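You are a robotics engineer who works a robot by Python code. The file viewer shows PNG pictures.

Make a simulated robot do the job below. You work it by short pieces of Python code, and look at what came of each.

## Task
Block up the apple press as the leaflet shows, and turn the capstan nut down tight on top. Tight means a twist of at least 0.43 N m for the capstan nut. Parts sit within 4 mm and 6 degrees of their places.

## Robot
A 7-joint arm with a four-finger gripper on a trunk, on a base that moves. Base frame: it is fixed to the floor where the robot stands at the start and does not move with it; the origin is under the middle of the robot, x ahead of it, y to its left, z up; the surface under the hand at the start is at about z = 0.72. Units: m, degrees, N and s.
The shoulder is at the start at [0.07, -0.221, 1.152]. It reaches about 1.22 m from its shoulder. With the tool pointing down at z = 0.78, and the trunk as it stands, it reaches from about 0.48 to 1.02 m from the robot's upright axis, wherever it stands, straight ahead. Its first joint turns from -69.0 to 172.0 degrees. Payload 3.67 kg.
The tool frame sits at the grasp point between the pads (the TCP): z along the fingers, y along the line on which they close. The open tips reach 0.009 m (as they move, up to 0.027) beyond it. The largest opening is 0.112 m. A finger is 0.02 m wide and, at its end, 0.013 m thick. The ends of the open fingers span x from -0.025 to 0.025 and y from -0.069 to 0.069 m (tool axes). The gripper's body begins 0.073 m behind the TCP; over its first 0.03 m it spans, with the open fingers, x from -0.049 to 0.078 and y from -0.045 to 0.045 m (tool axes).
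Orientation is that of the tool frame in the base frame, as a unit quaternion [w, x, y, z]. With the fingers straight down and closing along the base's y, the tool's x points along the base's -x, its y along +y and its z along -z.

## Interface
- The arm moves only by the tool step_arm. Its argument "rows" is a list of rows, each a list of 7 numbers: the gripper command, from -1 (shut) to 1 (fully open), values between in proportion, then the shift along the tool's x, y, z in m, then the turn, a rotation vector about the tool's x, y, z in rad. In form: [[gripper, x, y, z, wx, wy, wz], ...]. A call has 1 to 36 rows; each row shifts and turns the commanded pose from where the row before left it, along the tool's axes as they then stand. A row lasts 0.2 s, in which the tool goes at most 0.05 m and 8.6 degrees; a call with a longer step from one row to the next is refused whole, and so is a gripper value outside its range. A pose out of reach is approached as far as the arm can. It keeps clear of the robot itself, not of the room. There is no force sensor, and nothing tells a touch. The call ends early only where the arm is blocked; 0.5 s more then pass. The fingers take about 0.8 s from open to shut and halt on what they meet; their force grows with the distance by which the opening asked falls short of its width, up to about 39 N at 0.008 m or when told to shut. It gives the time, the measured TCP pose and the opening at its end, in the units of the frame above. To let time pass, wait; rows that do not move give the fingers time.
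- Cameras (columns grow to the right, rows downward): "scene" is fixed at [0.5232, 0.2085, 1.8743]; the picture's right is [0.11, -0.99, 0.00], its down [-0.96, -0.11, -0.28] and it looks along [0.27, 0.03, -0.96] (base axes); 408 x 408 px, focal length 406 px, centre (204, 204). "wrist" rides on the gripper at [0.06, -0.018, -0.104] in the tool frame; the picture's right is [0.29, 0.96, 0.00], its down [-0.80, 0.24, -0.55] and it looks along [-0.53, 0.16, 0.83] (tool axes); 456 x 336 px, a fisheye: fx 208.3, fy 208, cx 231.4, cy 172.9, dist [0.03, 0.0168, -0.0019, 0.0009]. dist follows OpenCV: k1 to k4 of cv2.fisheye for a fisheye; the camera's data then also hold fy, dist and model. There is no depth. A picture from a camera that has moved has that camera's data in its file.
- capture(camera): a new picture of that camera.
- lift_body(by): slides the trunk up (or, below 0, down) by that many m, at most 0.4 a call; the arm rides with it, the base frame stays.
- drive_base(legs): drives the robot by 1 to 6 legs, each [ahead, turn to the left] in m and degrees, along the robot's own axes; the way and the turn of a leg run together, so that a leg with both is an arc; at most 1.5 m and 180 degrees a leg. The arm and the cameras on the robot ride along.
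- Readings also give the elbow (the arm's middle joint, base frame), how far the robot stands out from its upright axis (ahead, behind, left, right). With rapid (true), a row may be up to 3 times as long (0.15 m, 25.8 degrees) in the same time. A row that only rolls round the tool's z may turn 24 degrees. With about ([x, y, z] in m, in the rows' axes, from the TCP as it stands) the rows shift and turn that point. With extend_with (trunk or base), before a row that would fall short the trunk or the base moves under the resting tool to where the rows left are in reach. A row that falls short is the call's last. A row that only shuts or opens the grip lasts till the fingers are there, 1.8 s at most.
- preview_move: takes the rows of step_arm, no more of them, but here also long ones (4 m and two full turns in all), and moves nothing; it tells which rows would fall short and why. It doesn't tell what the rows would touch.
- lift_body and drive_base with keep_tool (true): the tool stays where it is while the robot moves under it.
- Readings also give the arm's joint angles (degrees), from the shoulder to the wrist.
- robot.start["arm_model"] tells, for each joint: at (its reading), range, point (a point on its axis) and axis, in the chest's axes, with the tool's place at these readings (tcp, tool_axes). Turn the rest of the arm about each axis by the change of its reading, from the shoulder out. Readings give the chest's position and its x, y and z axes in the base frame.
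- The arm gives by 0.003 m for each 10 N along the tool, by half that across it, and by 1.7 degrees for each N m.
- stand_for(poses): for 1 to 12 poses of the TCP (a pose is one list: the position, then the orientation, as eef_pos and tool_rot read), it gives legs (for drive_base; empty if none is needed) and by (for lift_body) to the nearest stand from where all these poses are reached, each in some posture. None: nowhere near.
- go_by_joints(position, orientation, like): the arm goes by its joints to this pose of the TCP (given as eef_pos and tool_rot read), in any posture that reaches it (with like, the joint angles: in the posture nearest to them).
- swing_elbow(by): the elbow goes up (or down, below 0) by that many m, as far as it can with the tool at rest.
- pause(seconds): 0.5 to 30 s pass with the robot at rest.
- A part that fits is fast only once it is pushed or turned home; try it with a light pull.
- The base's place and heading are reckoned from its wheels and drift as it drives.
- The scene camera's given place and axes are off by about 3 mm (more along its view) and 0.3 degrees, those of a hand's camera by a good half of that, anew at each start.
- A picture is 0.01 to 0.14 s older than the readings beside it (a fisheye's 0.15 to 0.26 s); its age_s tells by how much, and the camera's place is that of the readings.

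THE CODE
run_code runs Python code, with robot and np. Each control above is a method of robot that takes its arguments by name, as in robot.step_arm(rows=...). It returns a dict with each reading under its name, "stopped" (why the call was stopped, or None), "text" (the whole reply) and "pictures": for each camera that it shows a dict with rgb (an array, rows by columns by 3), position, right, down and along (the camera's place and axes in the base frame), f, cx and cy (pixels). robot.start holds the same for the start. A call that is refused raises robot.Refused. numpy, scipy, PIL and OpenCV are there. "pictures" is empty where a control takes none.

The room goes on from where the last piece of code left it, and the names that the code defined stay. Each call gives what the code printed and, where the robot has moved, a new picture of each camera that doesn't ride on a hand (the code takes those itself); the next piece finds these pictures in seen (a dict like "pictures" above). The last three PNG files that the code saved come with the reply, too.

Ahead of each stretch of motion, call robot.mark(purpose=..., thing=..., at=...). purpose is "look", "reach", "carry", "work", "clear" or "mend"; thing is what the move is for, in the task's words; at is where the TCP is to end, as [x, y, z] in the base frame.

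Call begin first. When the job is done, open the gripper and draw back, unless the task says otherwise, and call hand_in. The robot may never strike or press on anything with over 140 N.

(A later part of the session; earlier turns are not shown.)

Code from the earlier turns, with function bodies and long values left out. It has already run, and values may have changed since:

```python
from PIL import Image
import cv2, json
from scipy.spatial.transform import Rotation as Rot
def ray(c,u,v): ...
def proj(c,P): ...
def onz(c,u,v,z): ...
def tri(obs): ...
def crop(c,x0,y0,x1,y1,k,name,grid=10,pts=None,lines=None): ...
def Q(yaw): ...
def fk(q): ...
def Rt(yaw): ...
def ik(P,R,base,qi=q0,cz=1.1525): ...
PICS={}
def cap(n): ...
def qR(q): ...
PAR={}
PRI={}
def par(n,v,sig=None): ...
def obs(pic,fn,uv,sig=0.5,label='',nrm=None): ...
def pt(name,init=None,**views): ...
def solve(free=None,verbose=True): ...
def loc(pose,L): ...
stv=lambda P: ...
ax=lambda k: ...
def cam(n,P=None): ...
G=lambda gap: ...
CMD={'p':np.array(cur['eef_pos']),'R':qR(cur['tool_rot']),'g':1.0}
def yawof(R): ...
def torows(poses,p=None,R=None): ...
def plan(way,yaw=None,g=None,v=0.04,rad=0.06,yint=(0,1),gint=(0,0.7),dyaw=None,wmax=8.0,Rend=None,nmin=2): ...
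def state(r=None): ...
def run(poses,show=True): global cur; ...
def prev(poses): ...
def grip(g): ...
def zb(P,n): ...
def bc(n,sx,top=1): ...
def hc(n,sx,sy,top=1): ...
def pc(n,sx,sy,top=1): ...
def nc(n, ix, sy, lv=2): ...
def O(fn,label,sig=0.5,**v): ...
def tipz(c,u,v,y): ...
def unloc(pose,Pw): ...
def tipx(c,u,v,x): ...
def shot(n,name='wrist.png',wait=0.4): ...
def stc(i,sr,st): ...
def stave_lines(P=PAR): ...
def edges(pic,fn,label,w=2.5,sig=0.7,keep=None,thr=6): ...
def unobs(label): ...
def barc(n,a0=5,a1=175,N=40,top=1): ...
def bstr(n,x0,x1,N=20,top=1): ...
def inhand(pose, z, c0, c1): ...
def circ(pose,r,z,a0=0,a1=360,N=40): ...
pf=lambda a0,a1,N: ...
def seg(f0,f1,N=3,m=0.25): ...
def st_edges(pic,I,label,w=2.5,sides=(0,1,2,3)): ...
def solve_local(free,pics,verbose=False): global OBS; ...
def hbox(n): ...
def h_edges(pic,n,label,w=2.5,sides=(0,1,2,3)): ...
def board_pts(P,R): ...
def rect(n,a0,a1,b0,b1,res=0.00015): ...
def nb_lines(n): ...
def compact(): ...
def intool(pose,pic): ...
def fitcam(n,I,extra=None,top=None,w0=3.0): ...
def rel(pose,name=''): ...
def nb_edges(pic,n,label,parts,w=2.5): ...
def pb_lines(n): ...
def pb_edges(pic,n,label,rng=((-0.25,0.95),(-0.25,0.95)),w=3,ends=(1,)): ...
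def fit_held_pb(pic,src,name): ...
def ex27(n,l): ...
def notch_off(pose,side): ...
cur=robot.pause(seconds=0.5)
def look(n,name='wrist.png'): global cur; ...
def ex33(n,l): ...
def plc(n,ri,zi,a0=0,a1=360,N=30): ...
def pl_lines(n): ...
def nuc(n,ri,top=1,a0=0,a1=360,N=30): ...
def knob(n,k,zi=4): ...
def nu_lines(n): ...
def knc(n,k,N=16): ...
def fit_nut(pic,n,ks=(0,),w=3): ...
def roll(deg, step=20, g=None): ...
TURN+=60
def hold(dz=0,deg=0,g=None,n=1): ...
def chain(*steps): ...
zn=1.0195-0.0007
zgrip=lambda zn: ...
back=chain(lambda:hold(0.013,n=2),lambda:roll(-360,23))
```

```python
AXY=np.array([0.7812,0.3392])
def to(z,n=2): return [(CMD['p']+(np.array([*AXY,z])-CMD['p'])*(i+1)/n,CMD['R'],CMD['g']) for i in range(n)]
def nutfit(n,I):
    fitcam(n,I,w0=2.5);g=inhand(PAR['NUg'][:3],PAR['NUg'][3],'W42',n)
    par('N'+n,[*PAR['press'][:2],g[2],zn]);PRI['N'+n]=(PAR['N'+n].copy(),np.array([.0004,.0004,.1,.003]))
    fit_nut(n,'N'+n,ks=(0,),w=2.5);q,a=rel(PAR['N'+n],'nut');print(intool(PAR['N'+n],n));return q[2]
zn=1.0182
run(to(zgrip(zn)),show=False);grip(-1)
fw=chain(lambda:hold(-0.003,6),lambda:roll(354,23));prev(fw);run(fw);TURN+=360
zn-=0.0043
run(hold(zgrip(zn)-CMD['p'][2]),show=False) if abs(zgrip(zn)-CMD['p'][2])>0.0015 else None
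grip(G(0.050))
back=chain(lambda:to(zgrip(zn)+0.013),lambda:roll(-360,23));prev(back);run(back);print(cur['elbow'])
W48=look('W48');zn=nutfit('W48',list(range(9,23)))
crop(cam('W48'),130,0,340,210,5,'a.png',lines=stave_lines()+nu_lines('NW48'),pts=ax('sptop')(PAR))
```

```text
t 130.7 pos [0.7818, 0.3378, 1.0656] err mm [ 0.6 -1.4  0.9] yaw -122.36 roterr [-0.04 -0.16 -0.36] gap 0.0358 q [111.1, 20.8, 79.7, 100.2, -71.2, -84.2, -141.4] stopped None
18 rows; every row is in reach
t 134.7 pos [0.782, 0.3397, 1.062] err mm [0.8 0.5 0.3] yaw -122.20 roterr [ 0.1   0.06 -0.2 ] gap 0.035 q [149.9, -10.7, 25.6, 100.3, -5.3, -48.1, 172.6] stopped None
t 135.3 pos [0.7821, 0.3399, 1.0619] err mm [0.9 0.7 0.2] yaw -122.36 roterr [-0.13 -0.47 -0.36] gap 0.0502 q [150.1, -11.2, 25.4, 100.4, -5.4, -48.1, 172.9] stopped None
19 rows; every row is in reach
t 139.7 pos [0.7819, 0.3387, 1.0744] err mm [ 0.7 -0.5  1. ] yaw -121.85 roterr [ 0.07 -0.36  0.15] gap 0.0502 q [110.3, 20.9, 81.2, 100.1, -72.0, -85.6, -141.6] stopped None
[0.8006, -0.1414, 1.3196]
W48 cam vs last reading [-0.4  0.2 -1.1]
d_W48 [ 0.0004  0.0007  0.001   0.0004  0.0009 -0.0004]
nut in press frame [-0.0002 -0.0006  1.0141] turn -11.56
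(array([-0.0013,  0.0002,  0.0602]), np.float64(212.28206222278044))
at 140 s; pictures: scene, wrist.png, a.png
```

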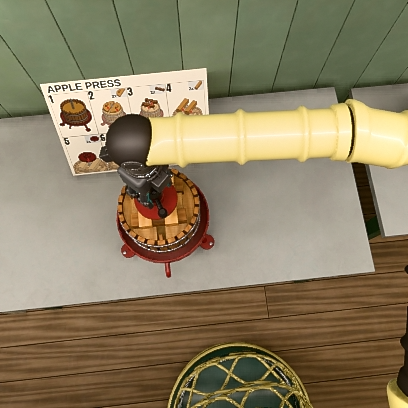

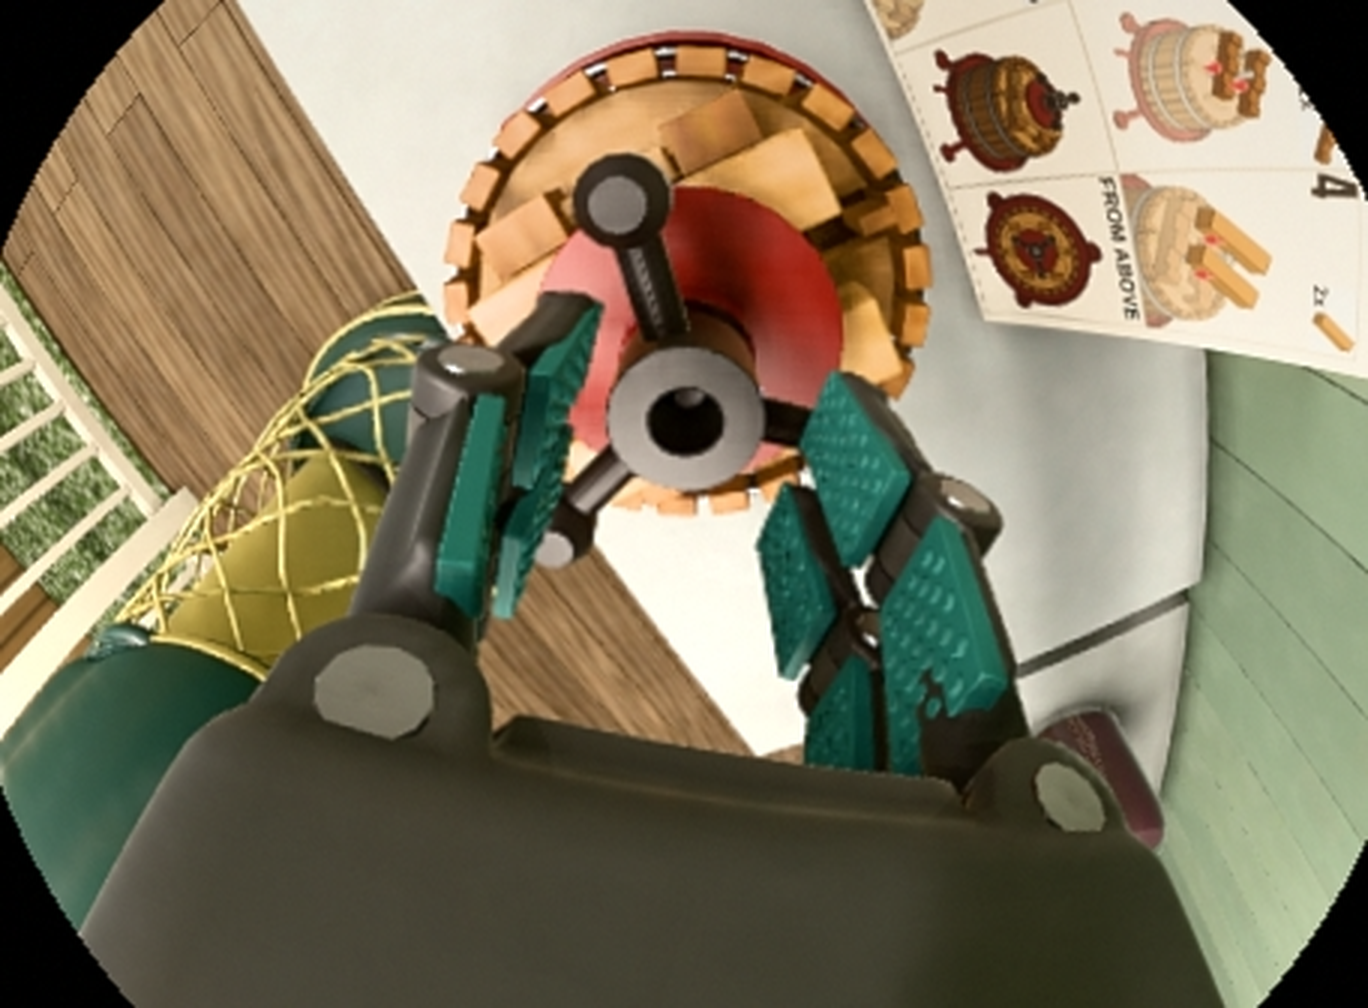

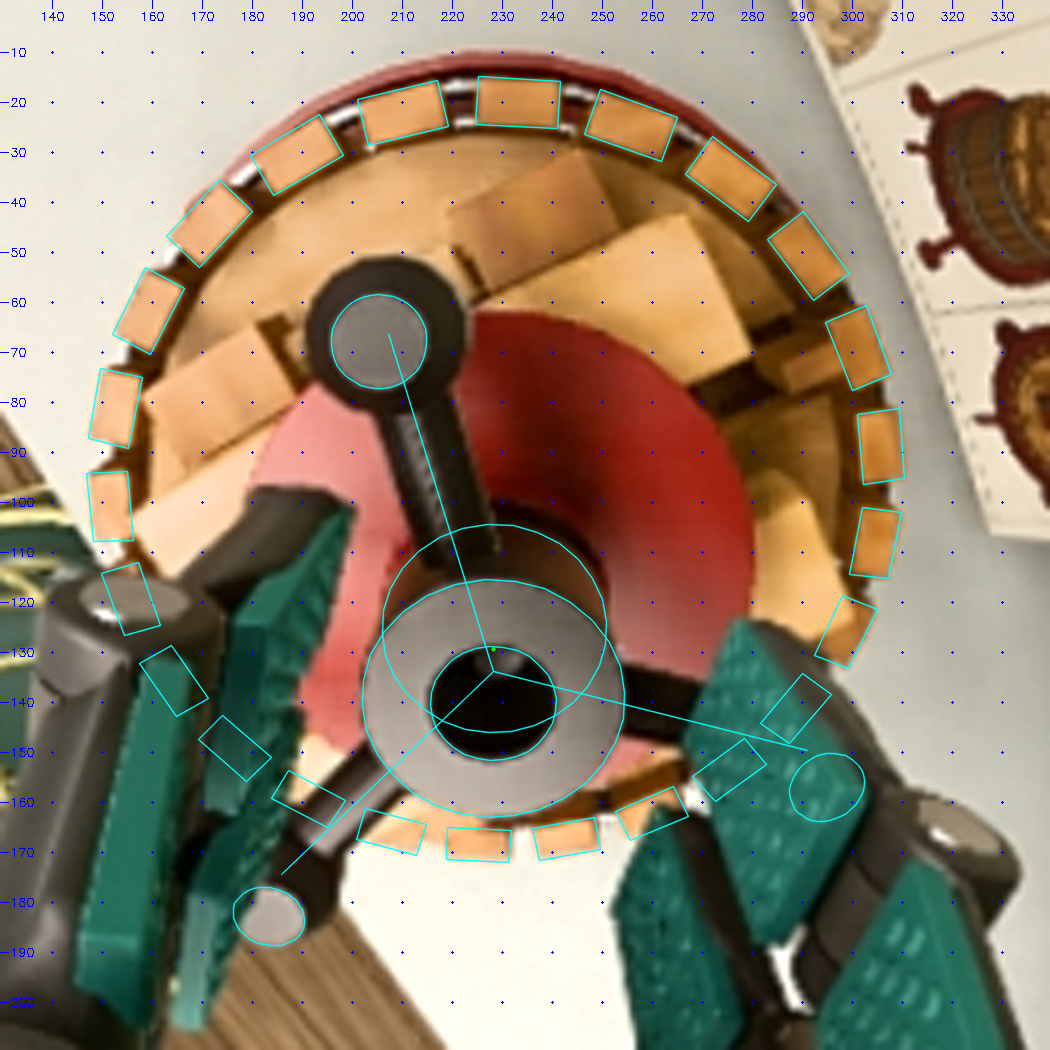

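```python
def regrip(dyaw=0):
    o=to(zgrip(zn));o=[(P,R@Rot.from_euler('z',-dyaw*(i+1)/len(o),degrees=True).as_matrix(),g) for i,(P,R,g) in enumerate(o)]
    run(o,show=False);grip(-1)
def release_back(deg=360):
    if abs(zgrip(zn)-CMD['p'][2])>0.002: run(hold(zgrip(zn)-CMD['p'][2]),show=False)
    grip(G(0.050));run(chain(lambda:to(zgrip(zn)+0.013),lambda:roll(-deg,23)))
regrip(2.3)
run(chain(lambda:hold(-0.003,6),lambda:roll(339,23)));TURN+=345;zn-=0.0041*345/360
release_back()
W49=look('W49');zn=nutfit('W49',list(range(10,24)))
crop(cam('W49'),130,0,340,210,5,'a.png',lines=stave_lines()+nu_lines('NW49'),pts=ax('sptop')(PAR))
```

```text
t 141.6 pos [0.7819, 0.3384, 1.0608] err mm [ 0.7 -0.8  0.2] yaw -119.74 roterr [-0.04 -0.16 -0.04] gap 0.0352 q [109.6, 20.9, 80.6, 100.4, -72.5, -84.8, -143.6] stopped None
t 145.4 pos [0.7809, 0.3391, 1.0573] err mm [-0.3 -0.1 -0.3] yaw -104.95 roterr [ 0.09  0.07 -0.25] gap 0.0352 q [148.0, -7.5, 28.7, 100.5, -11.9, -48.4, 160.7] stopped None
t 146.4 pos [0.7823, 0.3389, 1.059] err mm [ 1.1 -0.3  1.4] yaw -104.95 roterr [-0.11 -0.23 -0.25] gap 0.0497 q [148.2, -7.7, 28.6, 100.4, -12.0, -48.5, 160.8] stopped None
t 150.7 pos [0.7808, 0.339, 1.0697] err mm [-0.4 -0.2  0. ] yaw -104.79 roterr [-0.04 -0.32 -0.09] gap 0.0497 q [109.0, 21.1, 82.3, 100.2, -73.1, -86.4, -158.2] stopped None
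W49 cam vs last reading [ 0.5  0.2 -0.4]
d_W49 [ 0.0002  0.0005  0.0003  0.0005  0.001  -0.    ]
nut in press frame [-0.0002 -0.0007  1.0102] turn 3.71
(array([-0.0013, -0.0002,  0.0595]), np.float64(210.7205168815999))
at 151 s; pictures: scene, wrist.png, a.png
```

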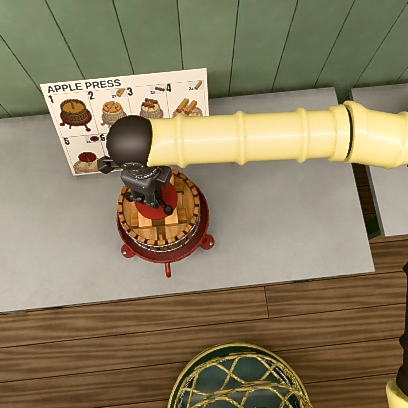

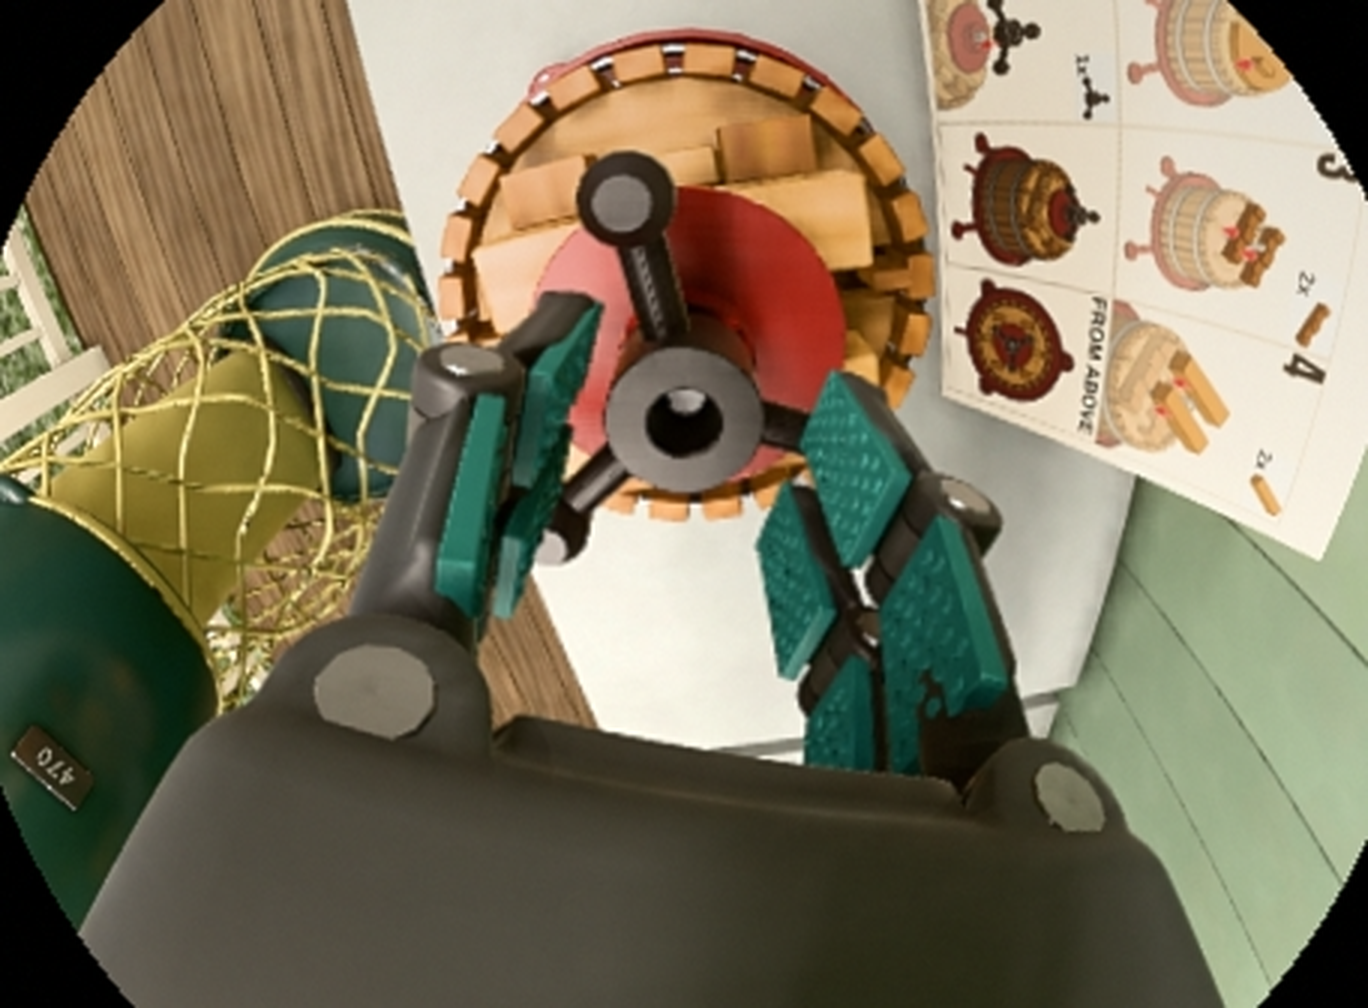

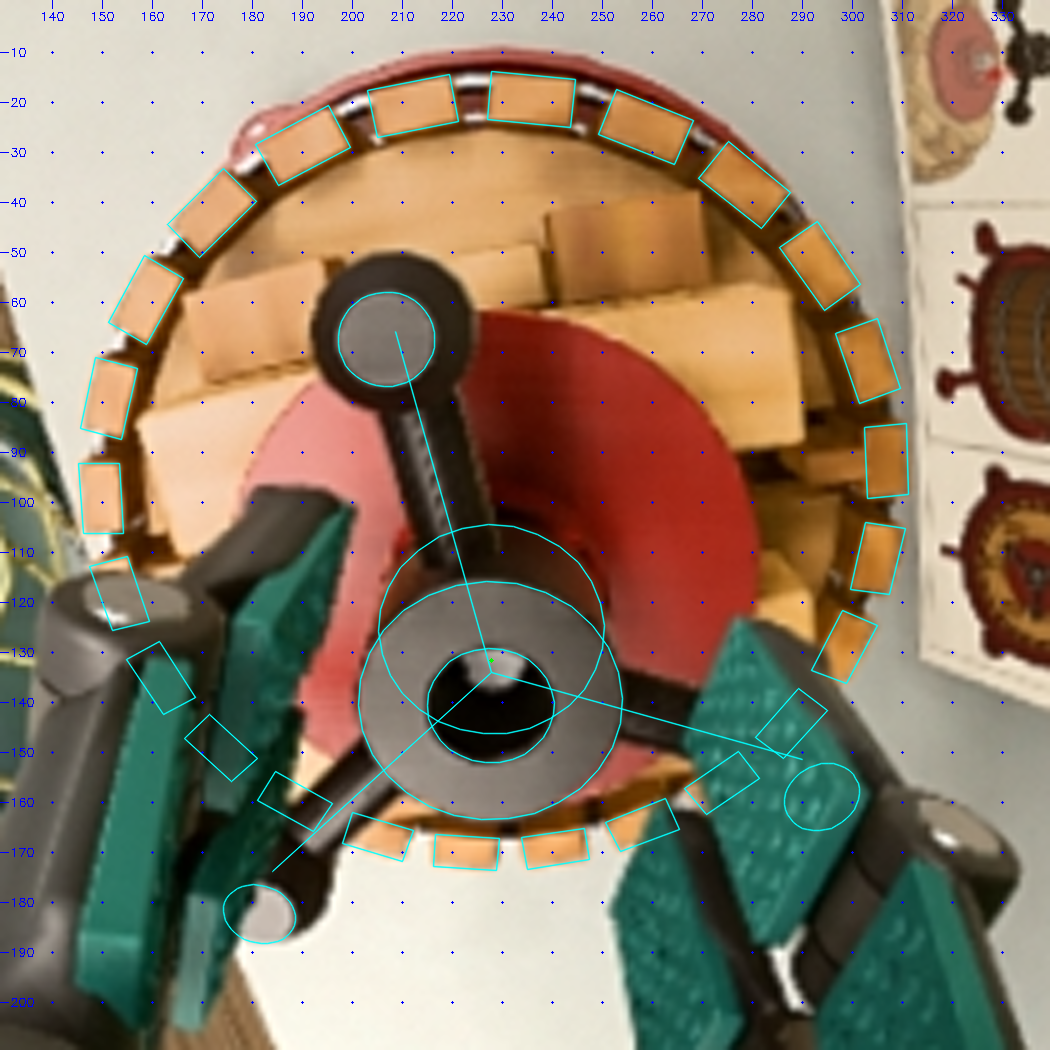

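```python
def lag(r=None): return float(np.degrees(Rot.from_matrix(qR((r or cur)['tool_rot'])@CMD['R'].T).as_rotvec())[2])
regrip(0.5)
run(chain(lambda:hold(-0.003,6),lambda:roll(354,23)));TURN+=360;zn-=0.0041
print('lag',lag())
if lag()<0.4:
    release_back()
    W50=look('W50');zn=nutfit('W50',list(range(10,24)))
    par('PL50',PAR['PLf']);PRI['PL50']=(PAR['PL50'].copy(),np.array([.002,.002,1e-4,.003]))
    for it in range(2):
        unobs('p50');print(edges('W50',plc('PL50',0,1,-10,65,16),'p50',w=2.5),edges('W50',plc('PL50',0,1,115,140,8),'p50',w=2.5));solve_local(['PL50'],['W50'])
    rel(PAR['PL50'],'plate')
    crop(cam('W50'),130,0,340,210,5,'a.png',lines=stave_lines()+nu_lines('NW50')+pl_lines('PL50')[:1],pts=ax('sptop')(PAR))
```

```text
t 152.7 pos [0.7823, 0.3386, 1.0579] err mm [ 1.1 -0.6  1.2] yaw -104.54 roterr [ 0.16 -0.02 -0.34] gap 0.035 q [108.5, 21.1, 81.6, 100.5, -73.4, -85.4, -158.4] stopped None
t 156.7 pos [0.7829, 0.3388, 1.0539] err mm [ 1.7 -0.4  0.2] yaw -103.90 roterr [0.18 0.14 0.3 ] gap 0.035 q [147.3, -6.8, 29.3, 100.6, -13.5, -48.2, 161.0] stopped None
lag 0.3019363553343564
t 157.6 pos [0.7812, 0.3386, 1.0544] err mm [ 0.  -0.6  0.7] yaw -104.38 roterr [-0.02 -0.16 -0.18] gap 0.05 q [147.5, -7.2, 29.1, 100.6, -13.4, -48.2, 161.4] stopped None
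t 161.8 pos [0.783, 0.3391, 1.0664] err mm [ 1.8 -0.1  0.8] yaw -103.81 roterr [-0.06 -0.48  0.39] gap 0.05 q [108.8, 21.1, 82.1, 100.3, -73.3, -86.2, -159.1] stopped None
W50 cam vs last reading [-1.3 -0.4 -1.2]
d_W50 [-0.0005  0.0003  0.0009  0.0002  0.001  -0.0005]
nut in press frame [-0.0004 -0.0009  1.0065] turn 4.47
(array([-0.0008, -0.0003,  0.0596]), np.float64(210.4219901830076))
16 5
15 5
plate in press frame [-0.0006  0.0003  0.9783] turn -11.89
at 162 s; pictures: scene, wrist.png, a.png
```

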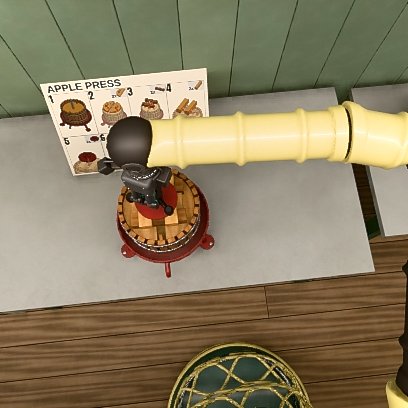

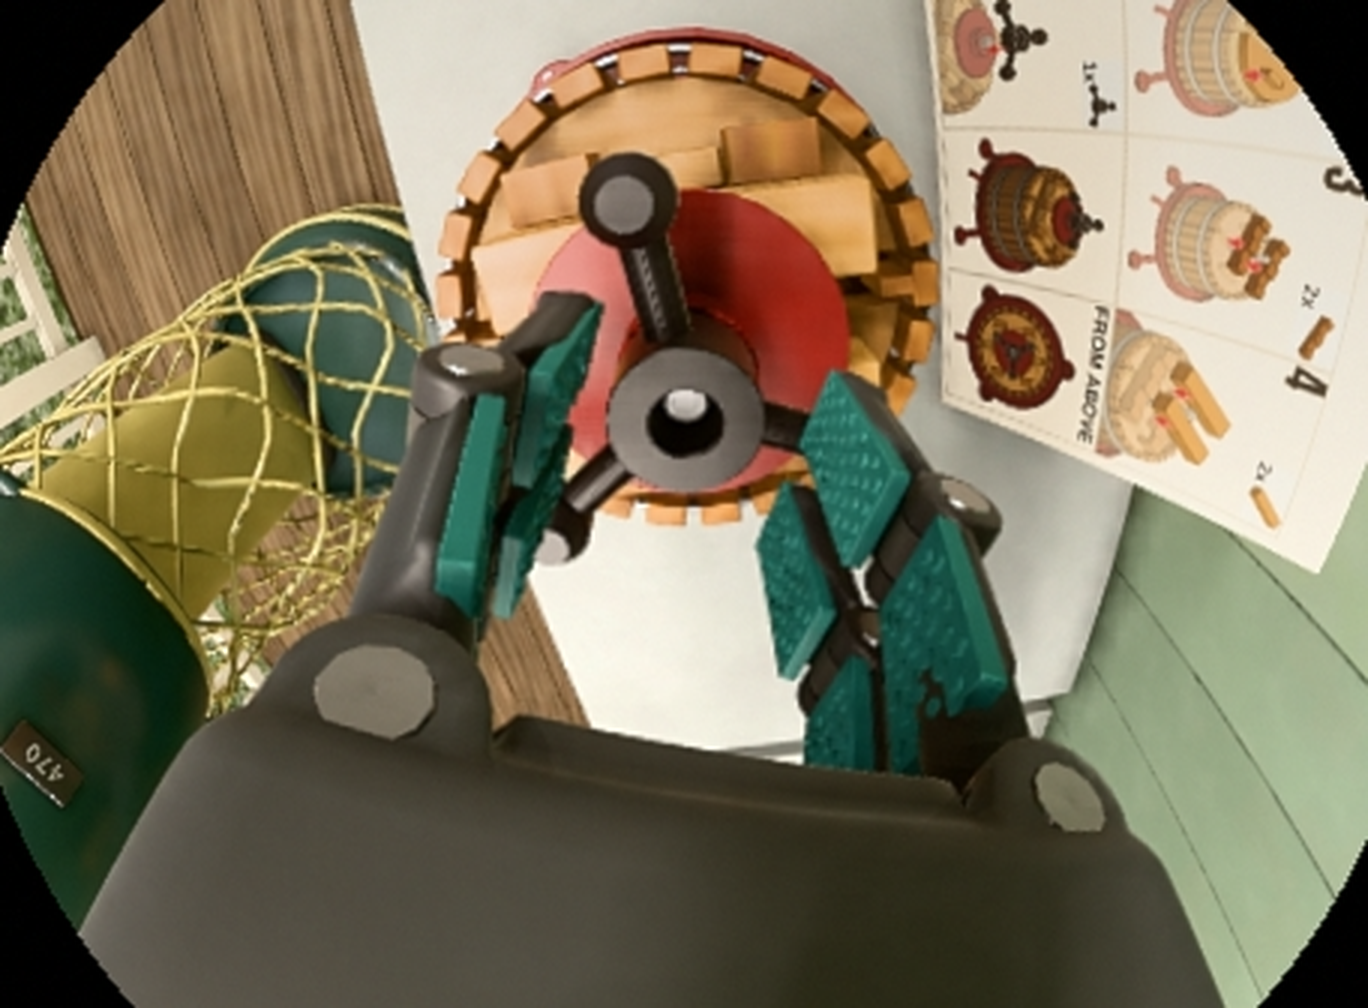

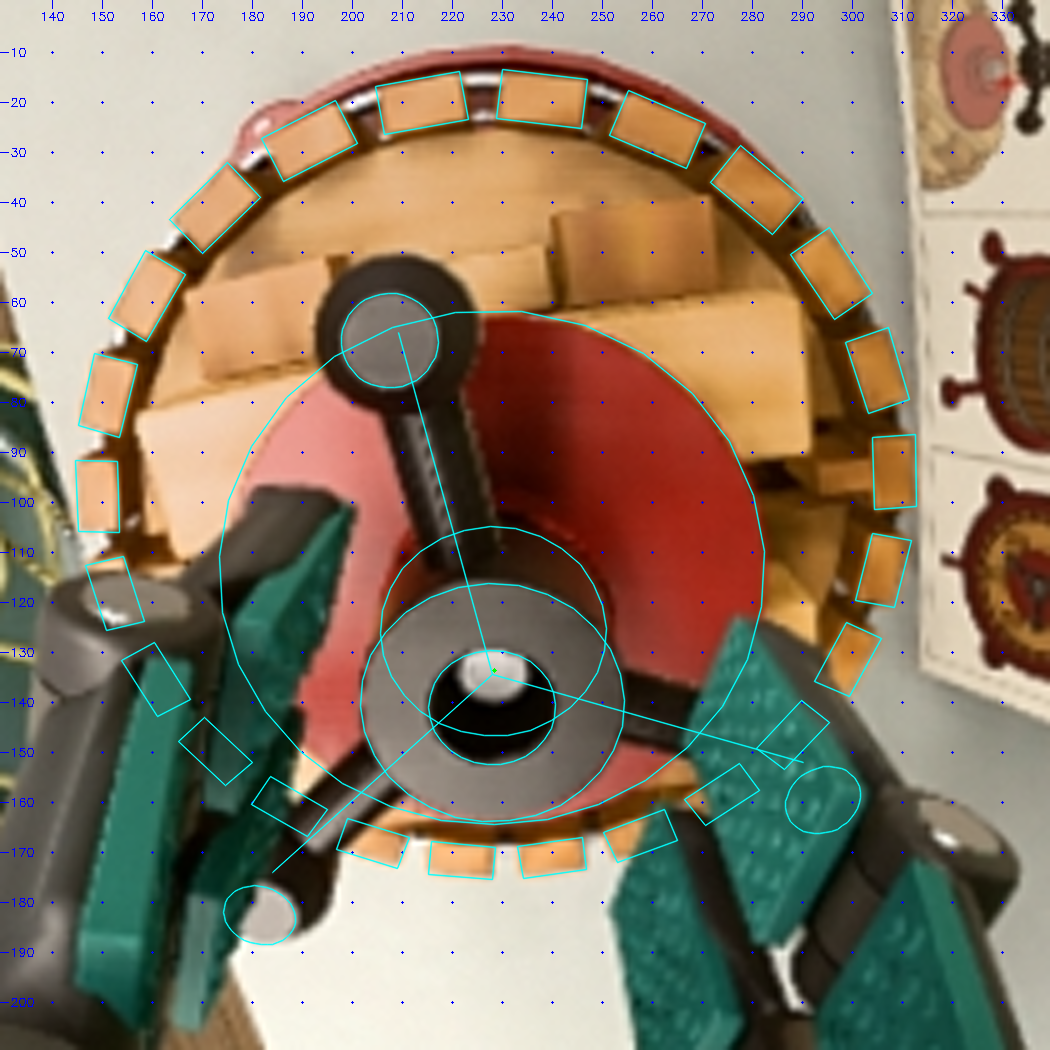

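```python
run(to(zgrip(zn)),show=False);grip(G(0.0318))
LOG=[(0,lag())]
run(chain(lambda:hold(-0.0012,6),lambda:roll(104,20)));S=110;LOG.append((S,lag()))
while LOG[-1][1]<0.7 and S<340:
    run(hold(0,20,n=2));S+=20;LOG.append((S,lag()))
print([(a,round(b,2)) for a,b in LOG])
W51=look('W51');print(lag())
```

```text
t 163.8 pos [0.7821, 0.3382, 1.0534] err mm [ 0.9 -1.   0.4] yaw -104.06 roterr [ 0.05 -0.25  0.14] gap 0.0355 q [108.2, 21.1, 82.0, 100.6, -73.9, -85.7, -158.6] stopped None
t 165.9 pos [0.7812, 0.3396, 1.0564] err mm [0.  0.4 4.6] yaw 146.28 roterr [ 0.19 -0.18  0.48] gap 0.035 q [117.2, 19.1, 70.9, 100.5, -66.0, -76.8, -52.3] stopped None
t 166.7 pos [0.7811, 0.3397, 1.0563] err mm [-0.1  0.5  4.5] yaw 126.15 roterr [-0.05 -0.1   0.35] gap 0.0359 q [118.5, 18.5, 69.1, 100.4, -64.8, -75.6, -32.8] stopped None
t 167.5 pos [0.7813, 0.3393, 1.0563] err mm [0.1 0.1 4.5] yaw 106.67 roterr [-0.23 -0.11  0.87] gap 0.0362 q [120.7, 17.5, 66.3, 100.3, -62.5, -73.5, -14.6] stopped None
[(0, 0.14), (110, 0.48), (130, 0.35), (150, 0.87)]
W51 cam vs last reading [ 1.5 -2.1 -2.1]
0.6205996730580149
at 168 s; pictures: scene, wrist.png
```

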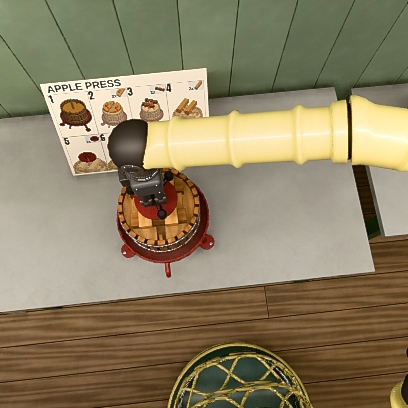

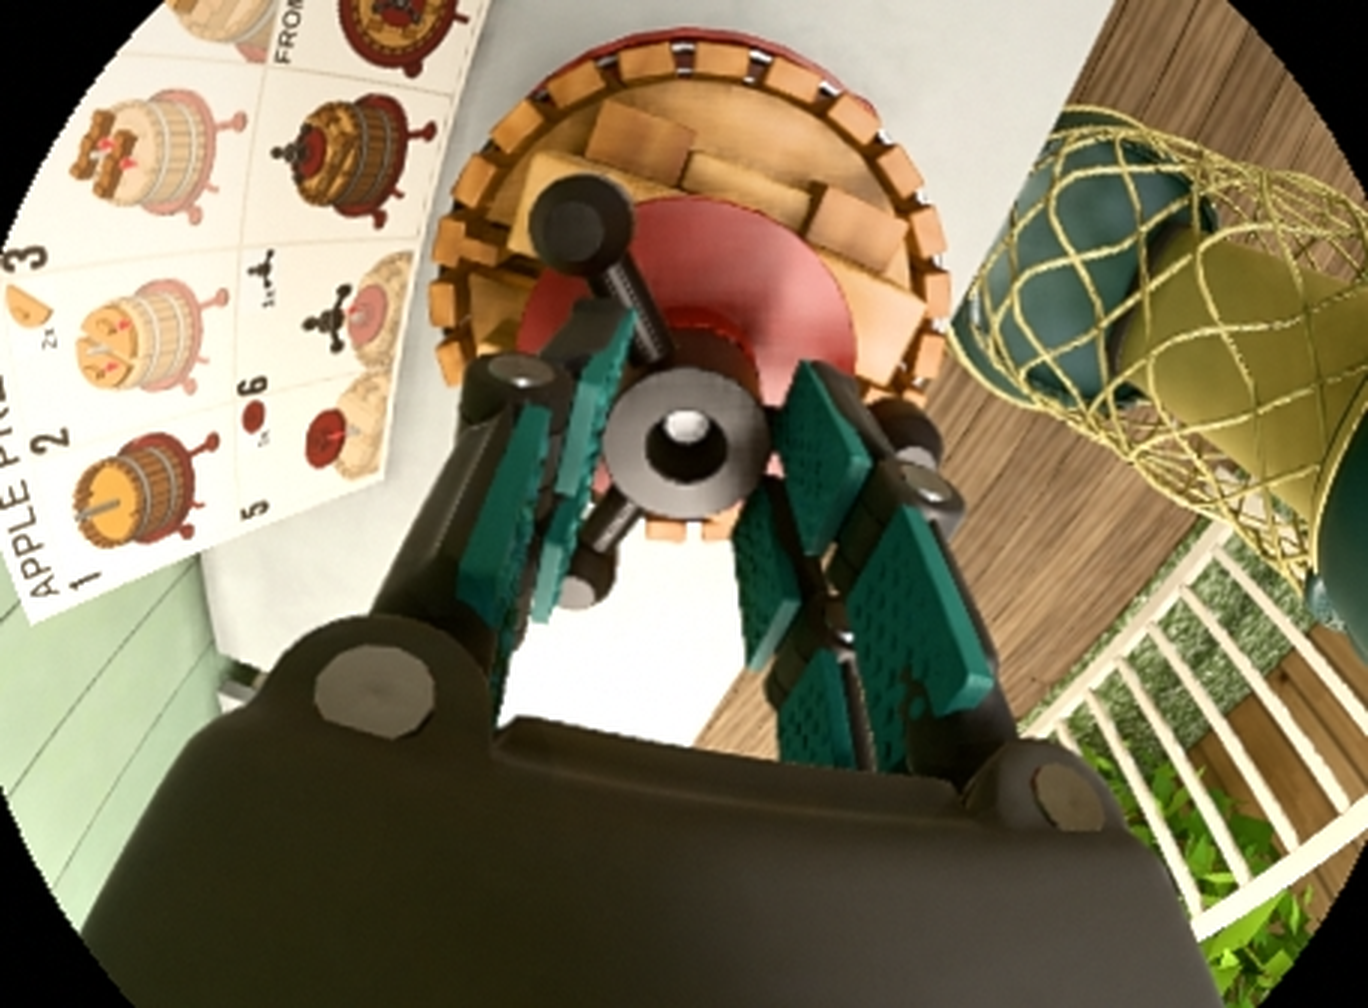

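```python
fitcam('W51',list(range(1,14)),w0=2.5)
c=cam('W51');g=inhand(PAR['NUg'][:3],PAR['NUg'][3],'W42','W51');kp=onz(c,190.5,76,1.004+0.0289);a_=np.arctan2(kp[1]-PAR['press'][1],kp[0]-PAR['press'][0])
par('N51',[*PAR['press'][:2],a_,1.005]);PRI['N51']=(PAR['N51'].copy(),np.array([.0004,.0004,.1,.003]))
print(fit_nut('W51','N51',ks=(0,),w=2.5));rel(PAR['N51'],'nut');print(intool(PAR['N51'],'W51'),'nut angle',np.degrees(PAR['N51'][2]),'before',np.degrees(PAR['NW50'][2]))
def true_lag(n):
    R=Rot.from_rotvec(PAR['d_'+n][3:]).as_matrix();c=PICS[n];Rc=np.stack([c['right'],c['down'],c['along']],1)
    c0=PICS['W0'];Rm=qR(c0['q']).T@np.stack([c0['right'],c0['down'],c0['along']],1)
    return np.degrees(Rot.from_matrix(R@Rc@Rm.T@CMD['R'].T).as_rotvec())
print('camera-based rot error',true_lag('W51'))
def stack_lines(dz=0): return nb_lines('N1f')[:3]+nb_lines('N2f')[:3]+pb_lines('P1f')[:1]+pb_lines('P2f')[:1]+pl_lines('PLf')[:1]+hbox('Af')+hbox('Bf')
crop(cam('W51'),130,0,340,210,6,'a.png',lines=stave_lines()+nu_lines('N51')+stack_lines(),pts=ax('sptop')(PAR))
crop(cam('W51'),130,0,340,210,6,'b.png')
```

```text
d_W51 [-0.0005  0.0009  0.0011  0.0003  0.0015  0.0039]
[21, 20, 15]
nut in press frame [0.0001 0.0006 1.0063] turn -44.10
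(array([-0.0019,  0.0005,  0.049 ]), np.float64(-138.6309557150993)) nut angle -32.2104550578947 before 106.36288254417887
camera-based rot error [-0.1679  0.0393  0.739 ]
at 168 s; pictures: a.png, b.png
```

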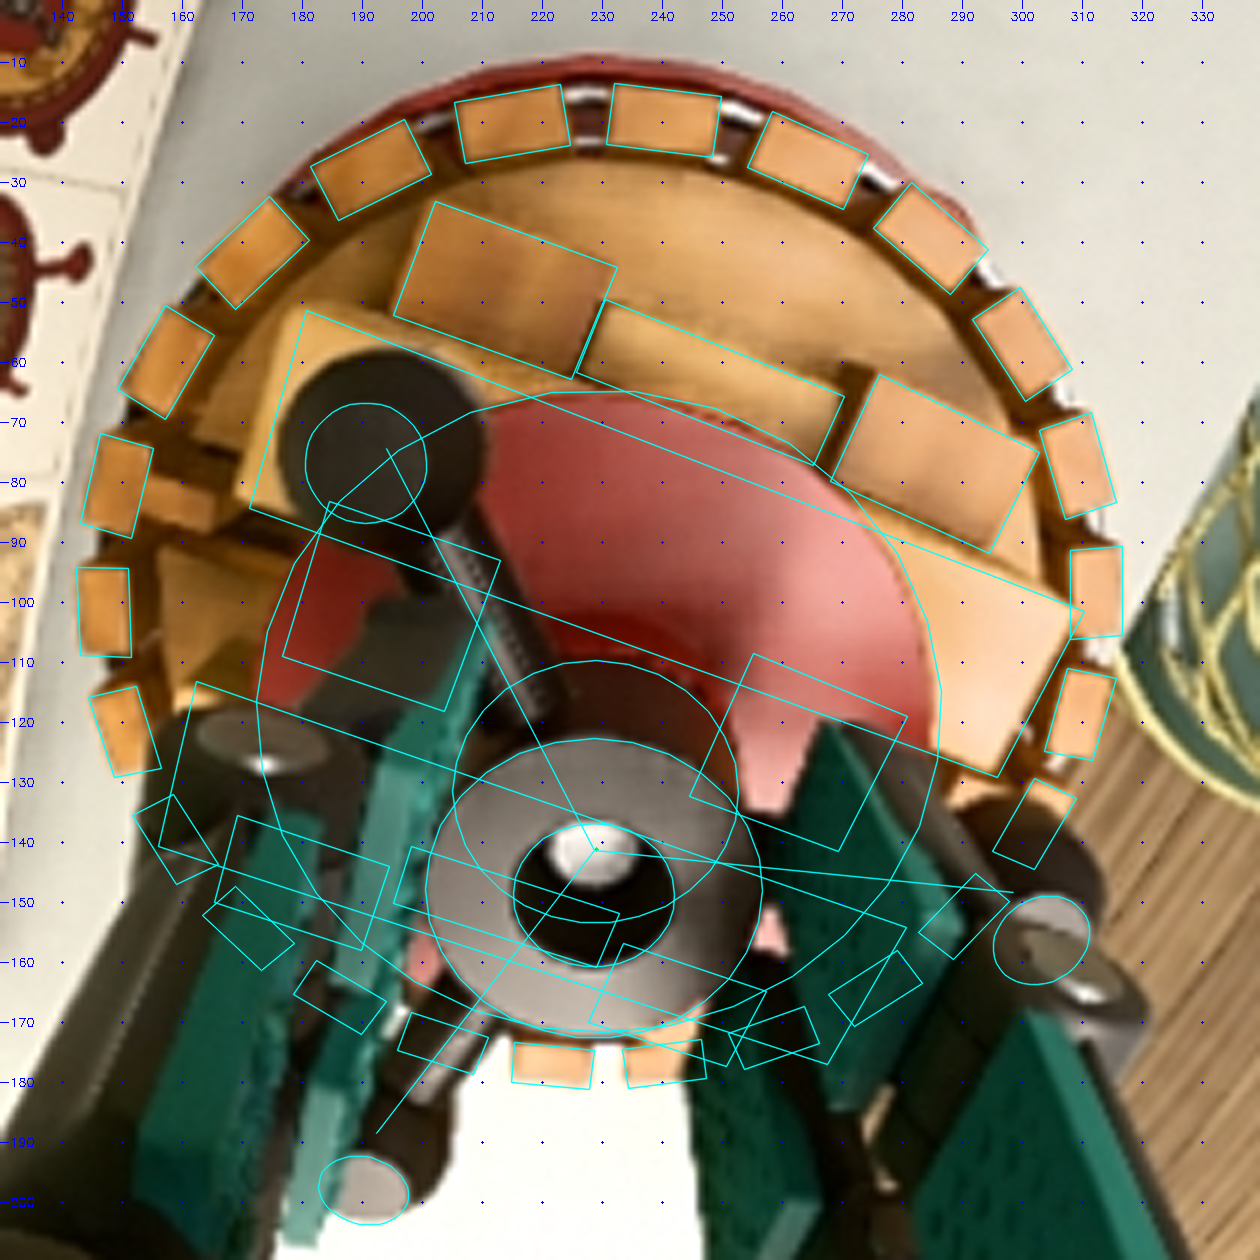

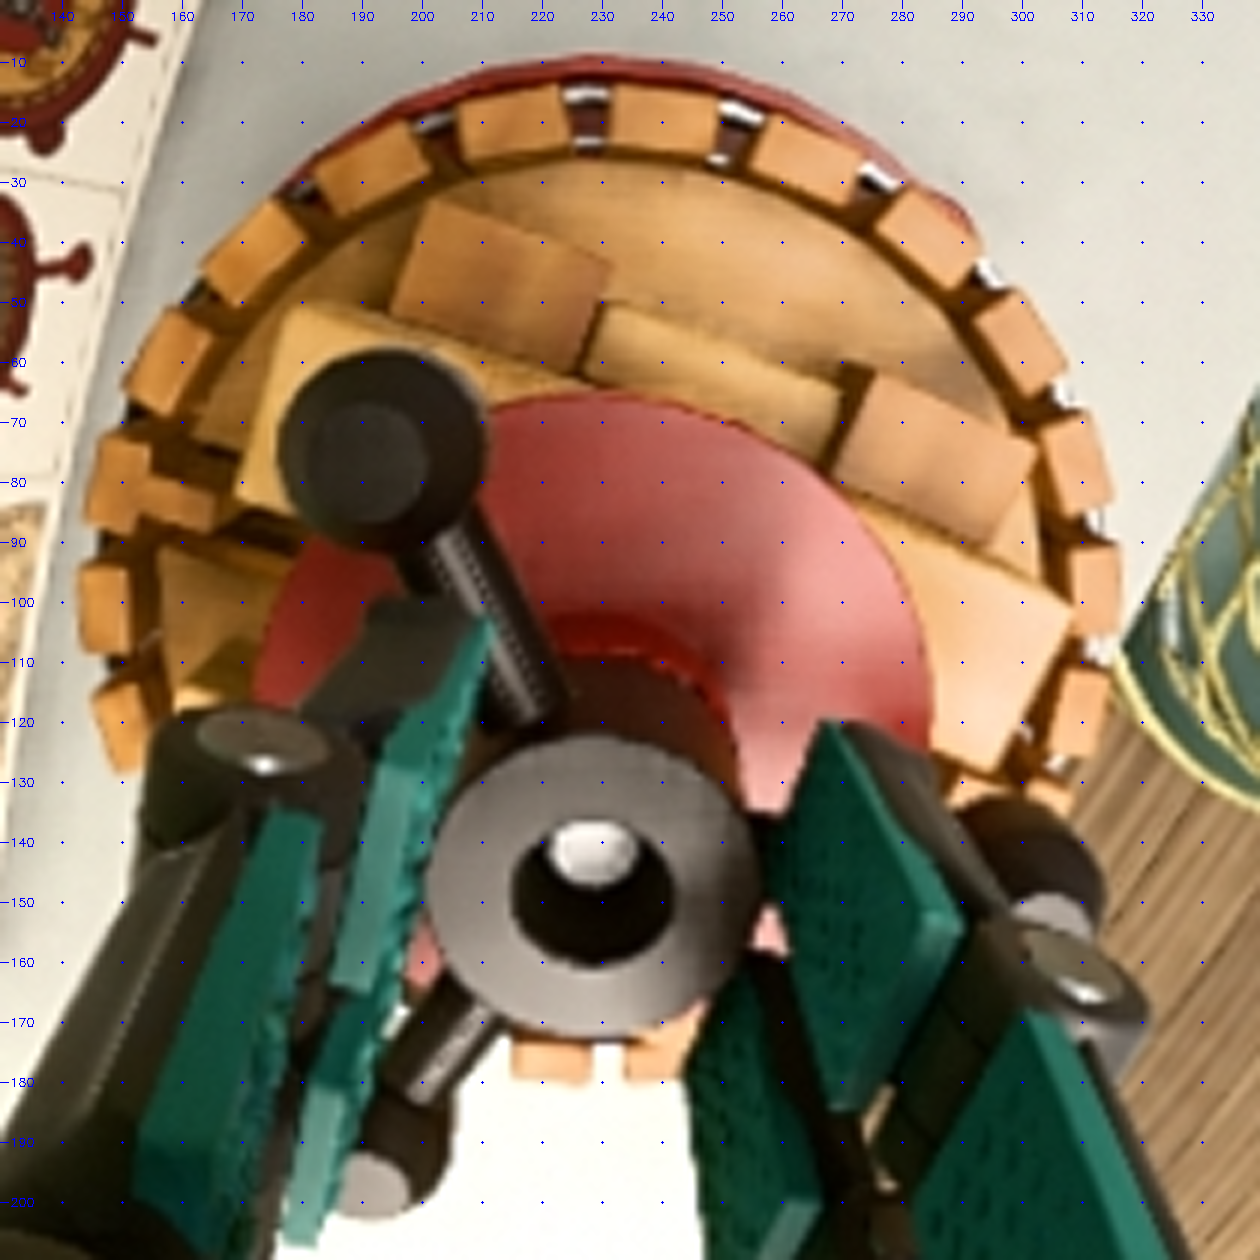

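```python
import inspect
print(CMD)
state()
print(lag())
```

```text
{'p': array([0.7812, 0.3392, 1.0518]), 'R': array([[ 0.2723, -0.9622,  0.    ],
       [-0.9622, -0.2723, -0.    ],
       [-0.    , -0.    , -1.    ]]), 'g': -0.43214285714285716}
t 168.0 pos [0.7813, 0.3394, 1.0563] err mm [0.1 0.2 4.5] yaw 106.42 roterr [-0.23 -0.11  0.62] gap 0.0362 q [120.8, 17.5, 66.3, 100.3, -62.5, -73.5, -14.4] stopped None
0.6205996730580149
at 168 s; pictures: none, as the robot has not moved
```

```python
robot.mark(purpose='work',thing='capstan nut',at=[0.7812,0.3392,1.0545])
run(hold(0.0027,0,g=-1,n=2)); print(lag())
run(hold(0,10,n=2)); print(lag())
c=look('W52'); print(lag()); state()
```

```text
t 168.5 pos [0.7813, 0.3394, 1.0563] err mm [0.1 0.2 1.8] yaw 106.42 roterr [-0.23 -0.11  0.62] gap 0.0362 q [120.9, 17.6, 66.2, 100.4, -62.4, -73.5, -14.4] stopped None
0.6205996730580149
t 169.4 pos [0.7811, 0.3397, 1.0564] err mm [-0.1  0.5  1.9] yaw 96.32 roterr [-0.15 -0.17  0.52] gap 0.0356 q [121.7, 17.2, 65.1, 100.4, -61.6, -72.6, -4.6] stopped None
0.5237007886687067
W52 cam vs last reading [-0.5 -0.7 -1.1]
0.36187116988285817
t 169.9 pos [0.7811, 0.3398, 1.0564] err mm [-0.1  0.6  1.9] yaw 96.16 roterr [-0.24 -0.09  0.36] gap 0.0356 q [121.7, 17.1, 65.1, 100.4, -61.6, -72.6, -4.5] stopped None
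at 170 s; pictures: scene, wrist.png
```

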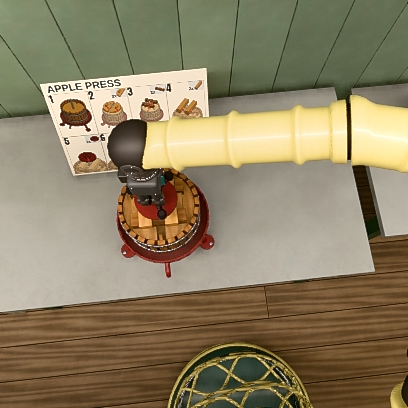

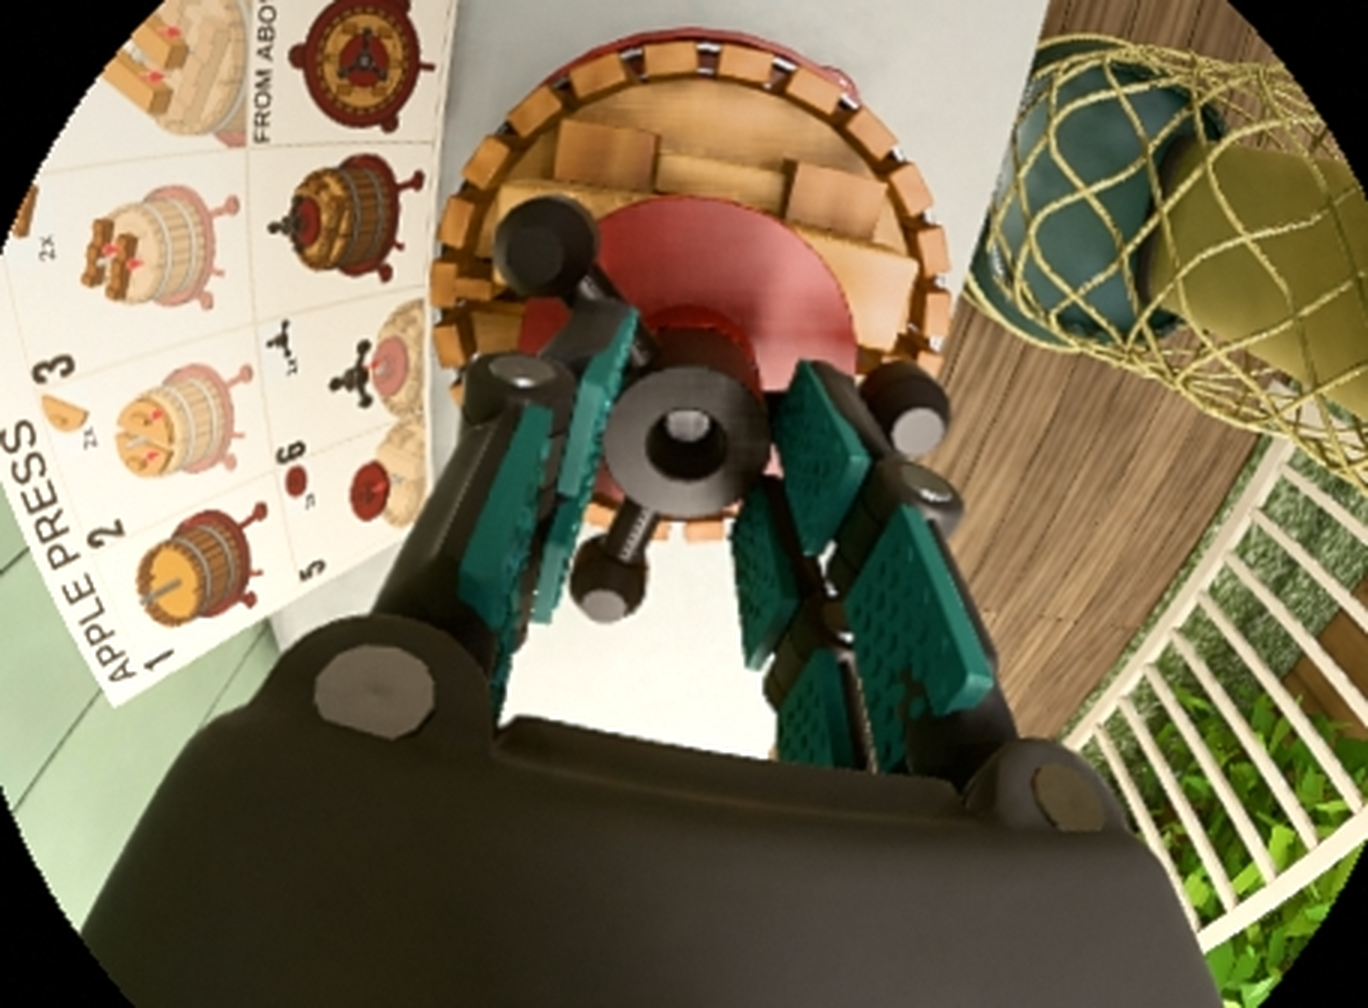

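```python
print([k for k in PAR if not k.startswith('d_')])
for k in PAR:
    if k.startswith('n') : print(k,PAR[k])
fitcam('W52',range(1,14),w0=2.5); print(true_lag('W52'))
```

```text
['scene', 'mount', 'press', 'rim', 'sptop', 'pulp', 'nut', 'ball1', 'ball2', 'bolt', 'drift', 'zt', 'board', 'handle', 'nb', 'pb', 'A', 'B', 'N1', 'N2', 'P1', 'P2', 'stave', 'bR', 'A4', 'A5', 'pr', 'Af', 'B9', 'B12', 'Bf', 'N1g', 'N17', 'N18', 'N1f', 'N2g', 'N22', 'Af2', 'Bf2', 'N23', 'N2f', 'P2g', 'P27', 'P28', 'P29', 'P2f', 'P1r', 'P1g', 'P33', 'P34', 'P1f', 'PL', 'plate', 'PLg', 'PL39', 'PLf', 'NU', 'nutp', 'NUg', 'N44', 'N45', 'N46', 'N47', 'NW48', 'NW49', 'NW50', 'PL50', 'N51']
nut [ 0.8436 -0.107   0.7492]
nb [0.0646 0.0147 0.0313 0.014  0.0457 0.008 ]
nutp [0.0188 0.0288 0.009  0.0528 0.0289 0.006  0.0165]
d_W52 [ 0.0007 -0.0004 -0.0001 -0.0005  0.0005  0.0029]
[-0.2775 -0.1776  0.4348]
at 170 s; pictures: none, as the robot has not moved
```

```python
print(PAR['N51'], PRI.get('N51'))
v=PAR['N51'].copy()
for da in (0,-5,-10):
    v2=v.copy(); v2[2]+= (np.radians(da) if abs(v[2])<7 else da)
    par('N52',v2,PRI['N51'][1]); r=fit_nut('W52','N52'); print(da,r,PAR['N52'])
crop(cam('W52'),130,40,340,230,6,'a.png',lines=nu_lines('N52')+stack_lines())
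```

```text
[ 0.7813  0.3397 -0.5622  1.0063] (array([ 0.7814,  0.3391, -0.5483,  1.005 ]), array([0.0004, 0.0004, 0.1   , 0.003 ]))
0 [21, 20, 15] [ 0.781   0.3398 -0.56    1.0064]
-5 [20, 19, 5] [ 0.7811  0.3397 -0.5802  1.0066]
-10 [22, 20, 9] [ 0.7811  0.3397 -0.7238  1.0064]
at 170 s; pictures: a.png
```

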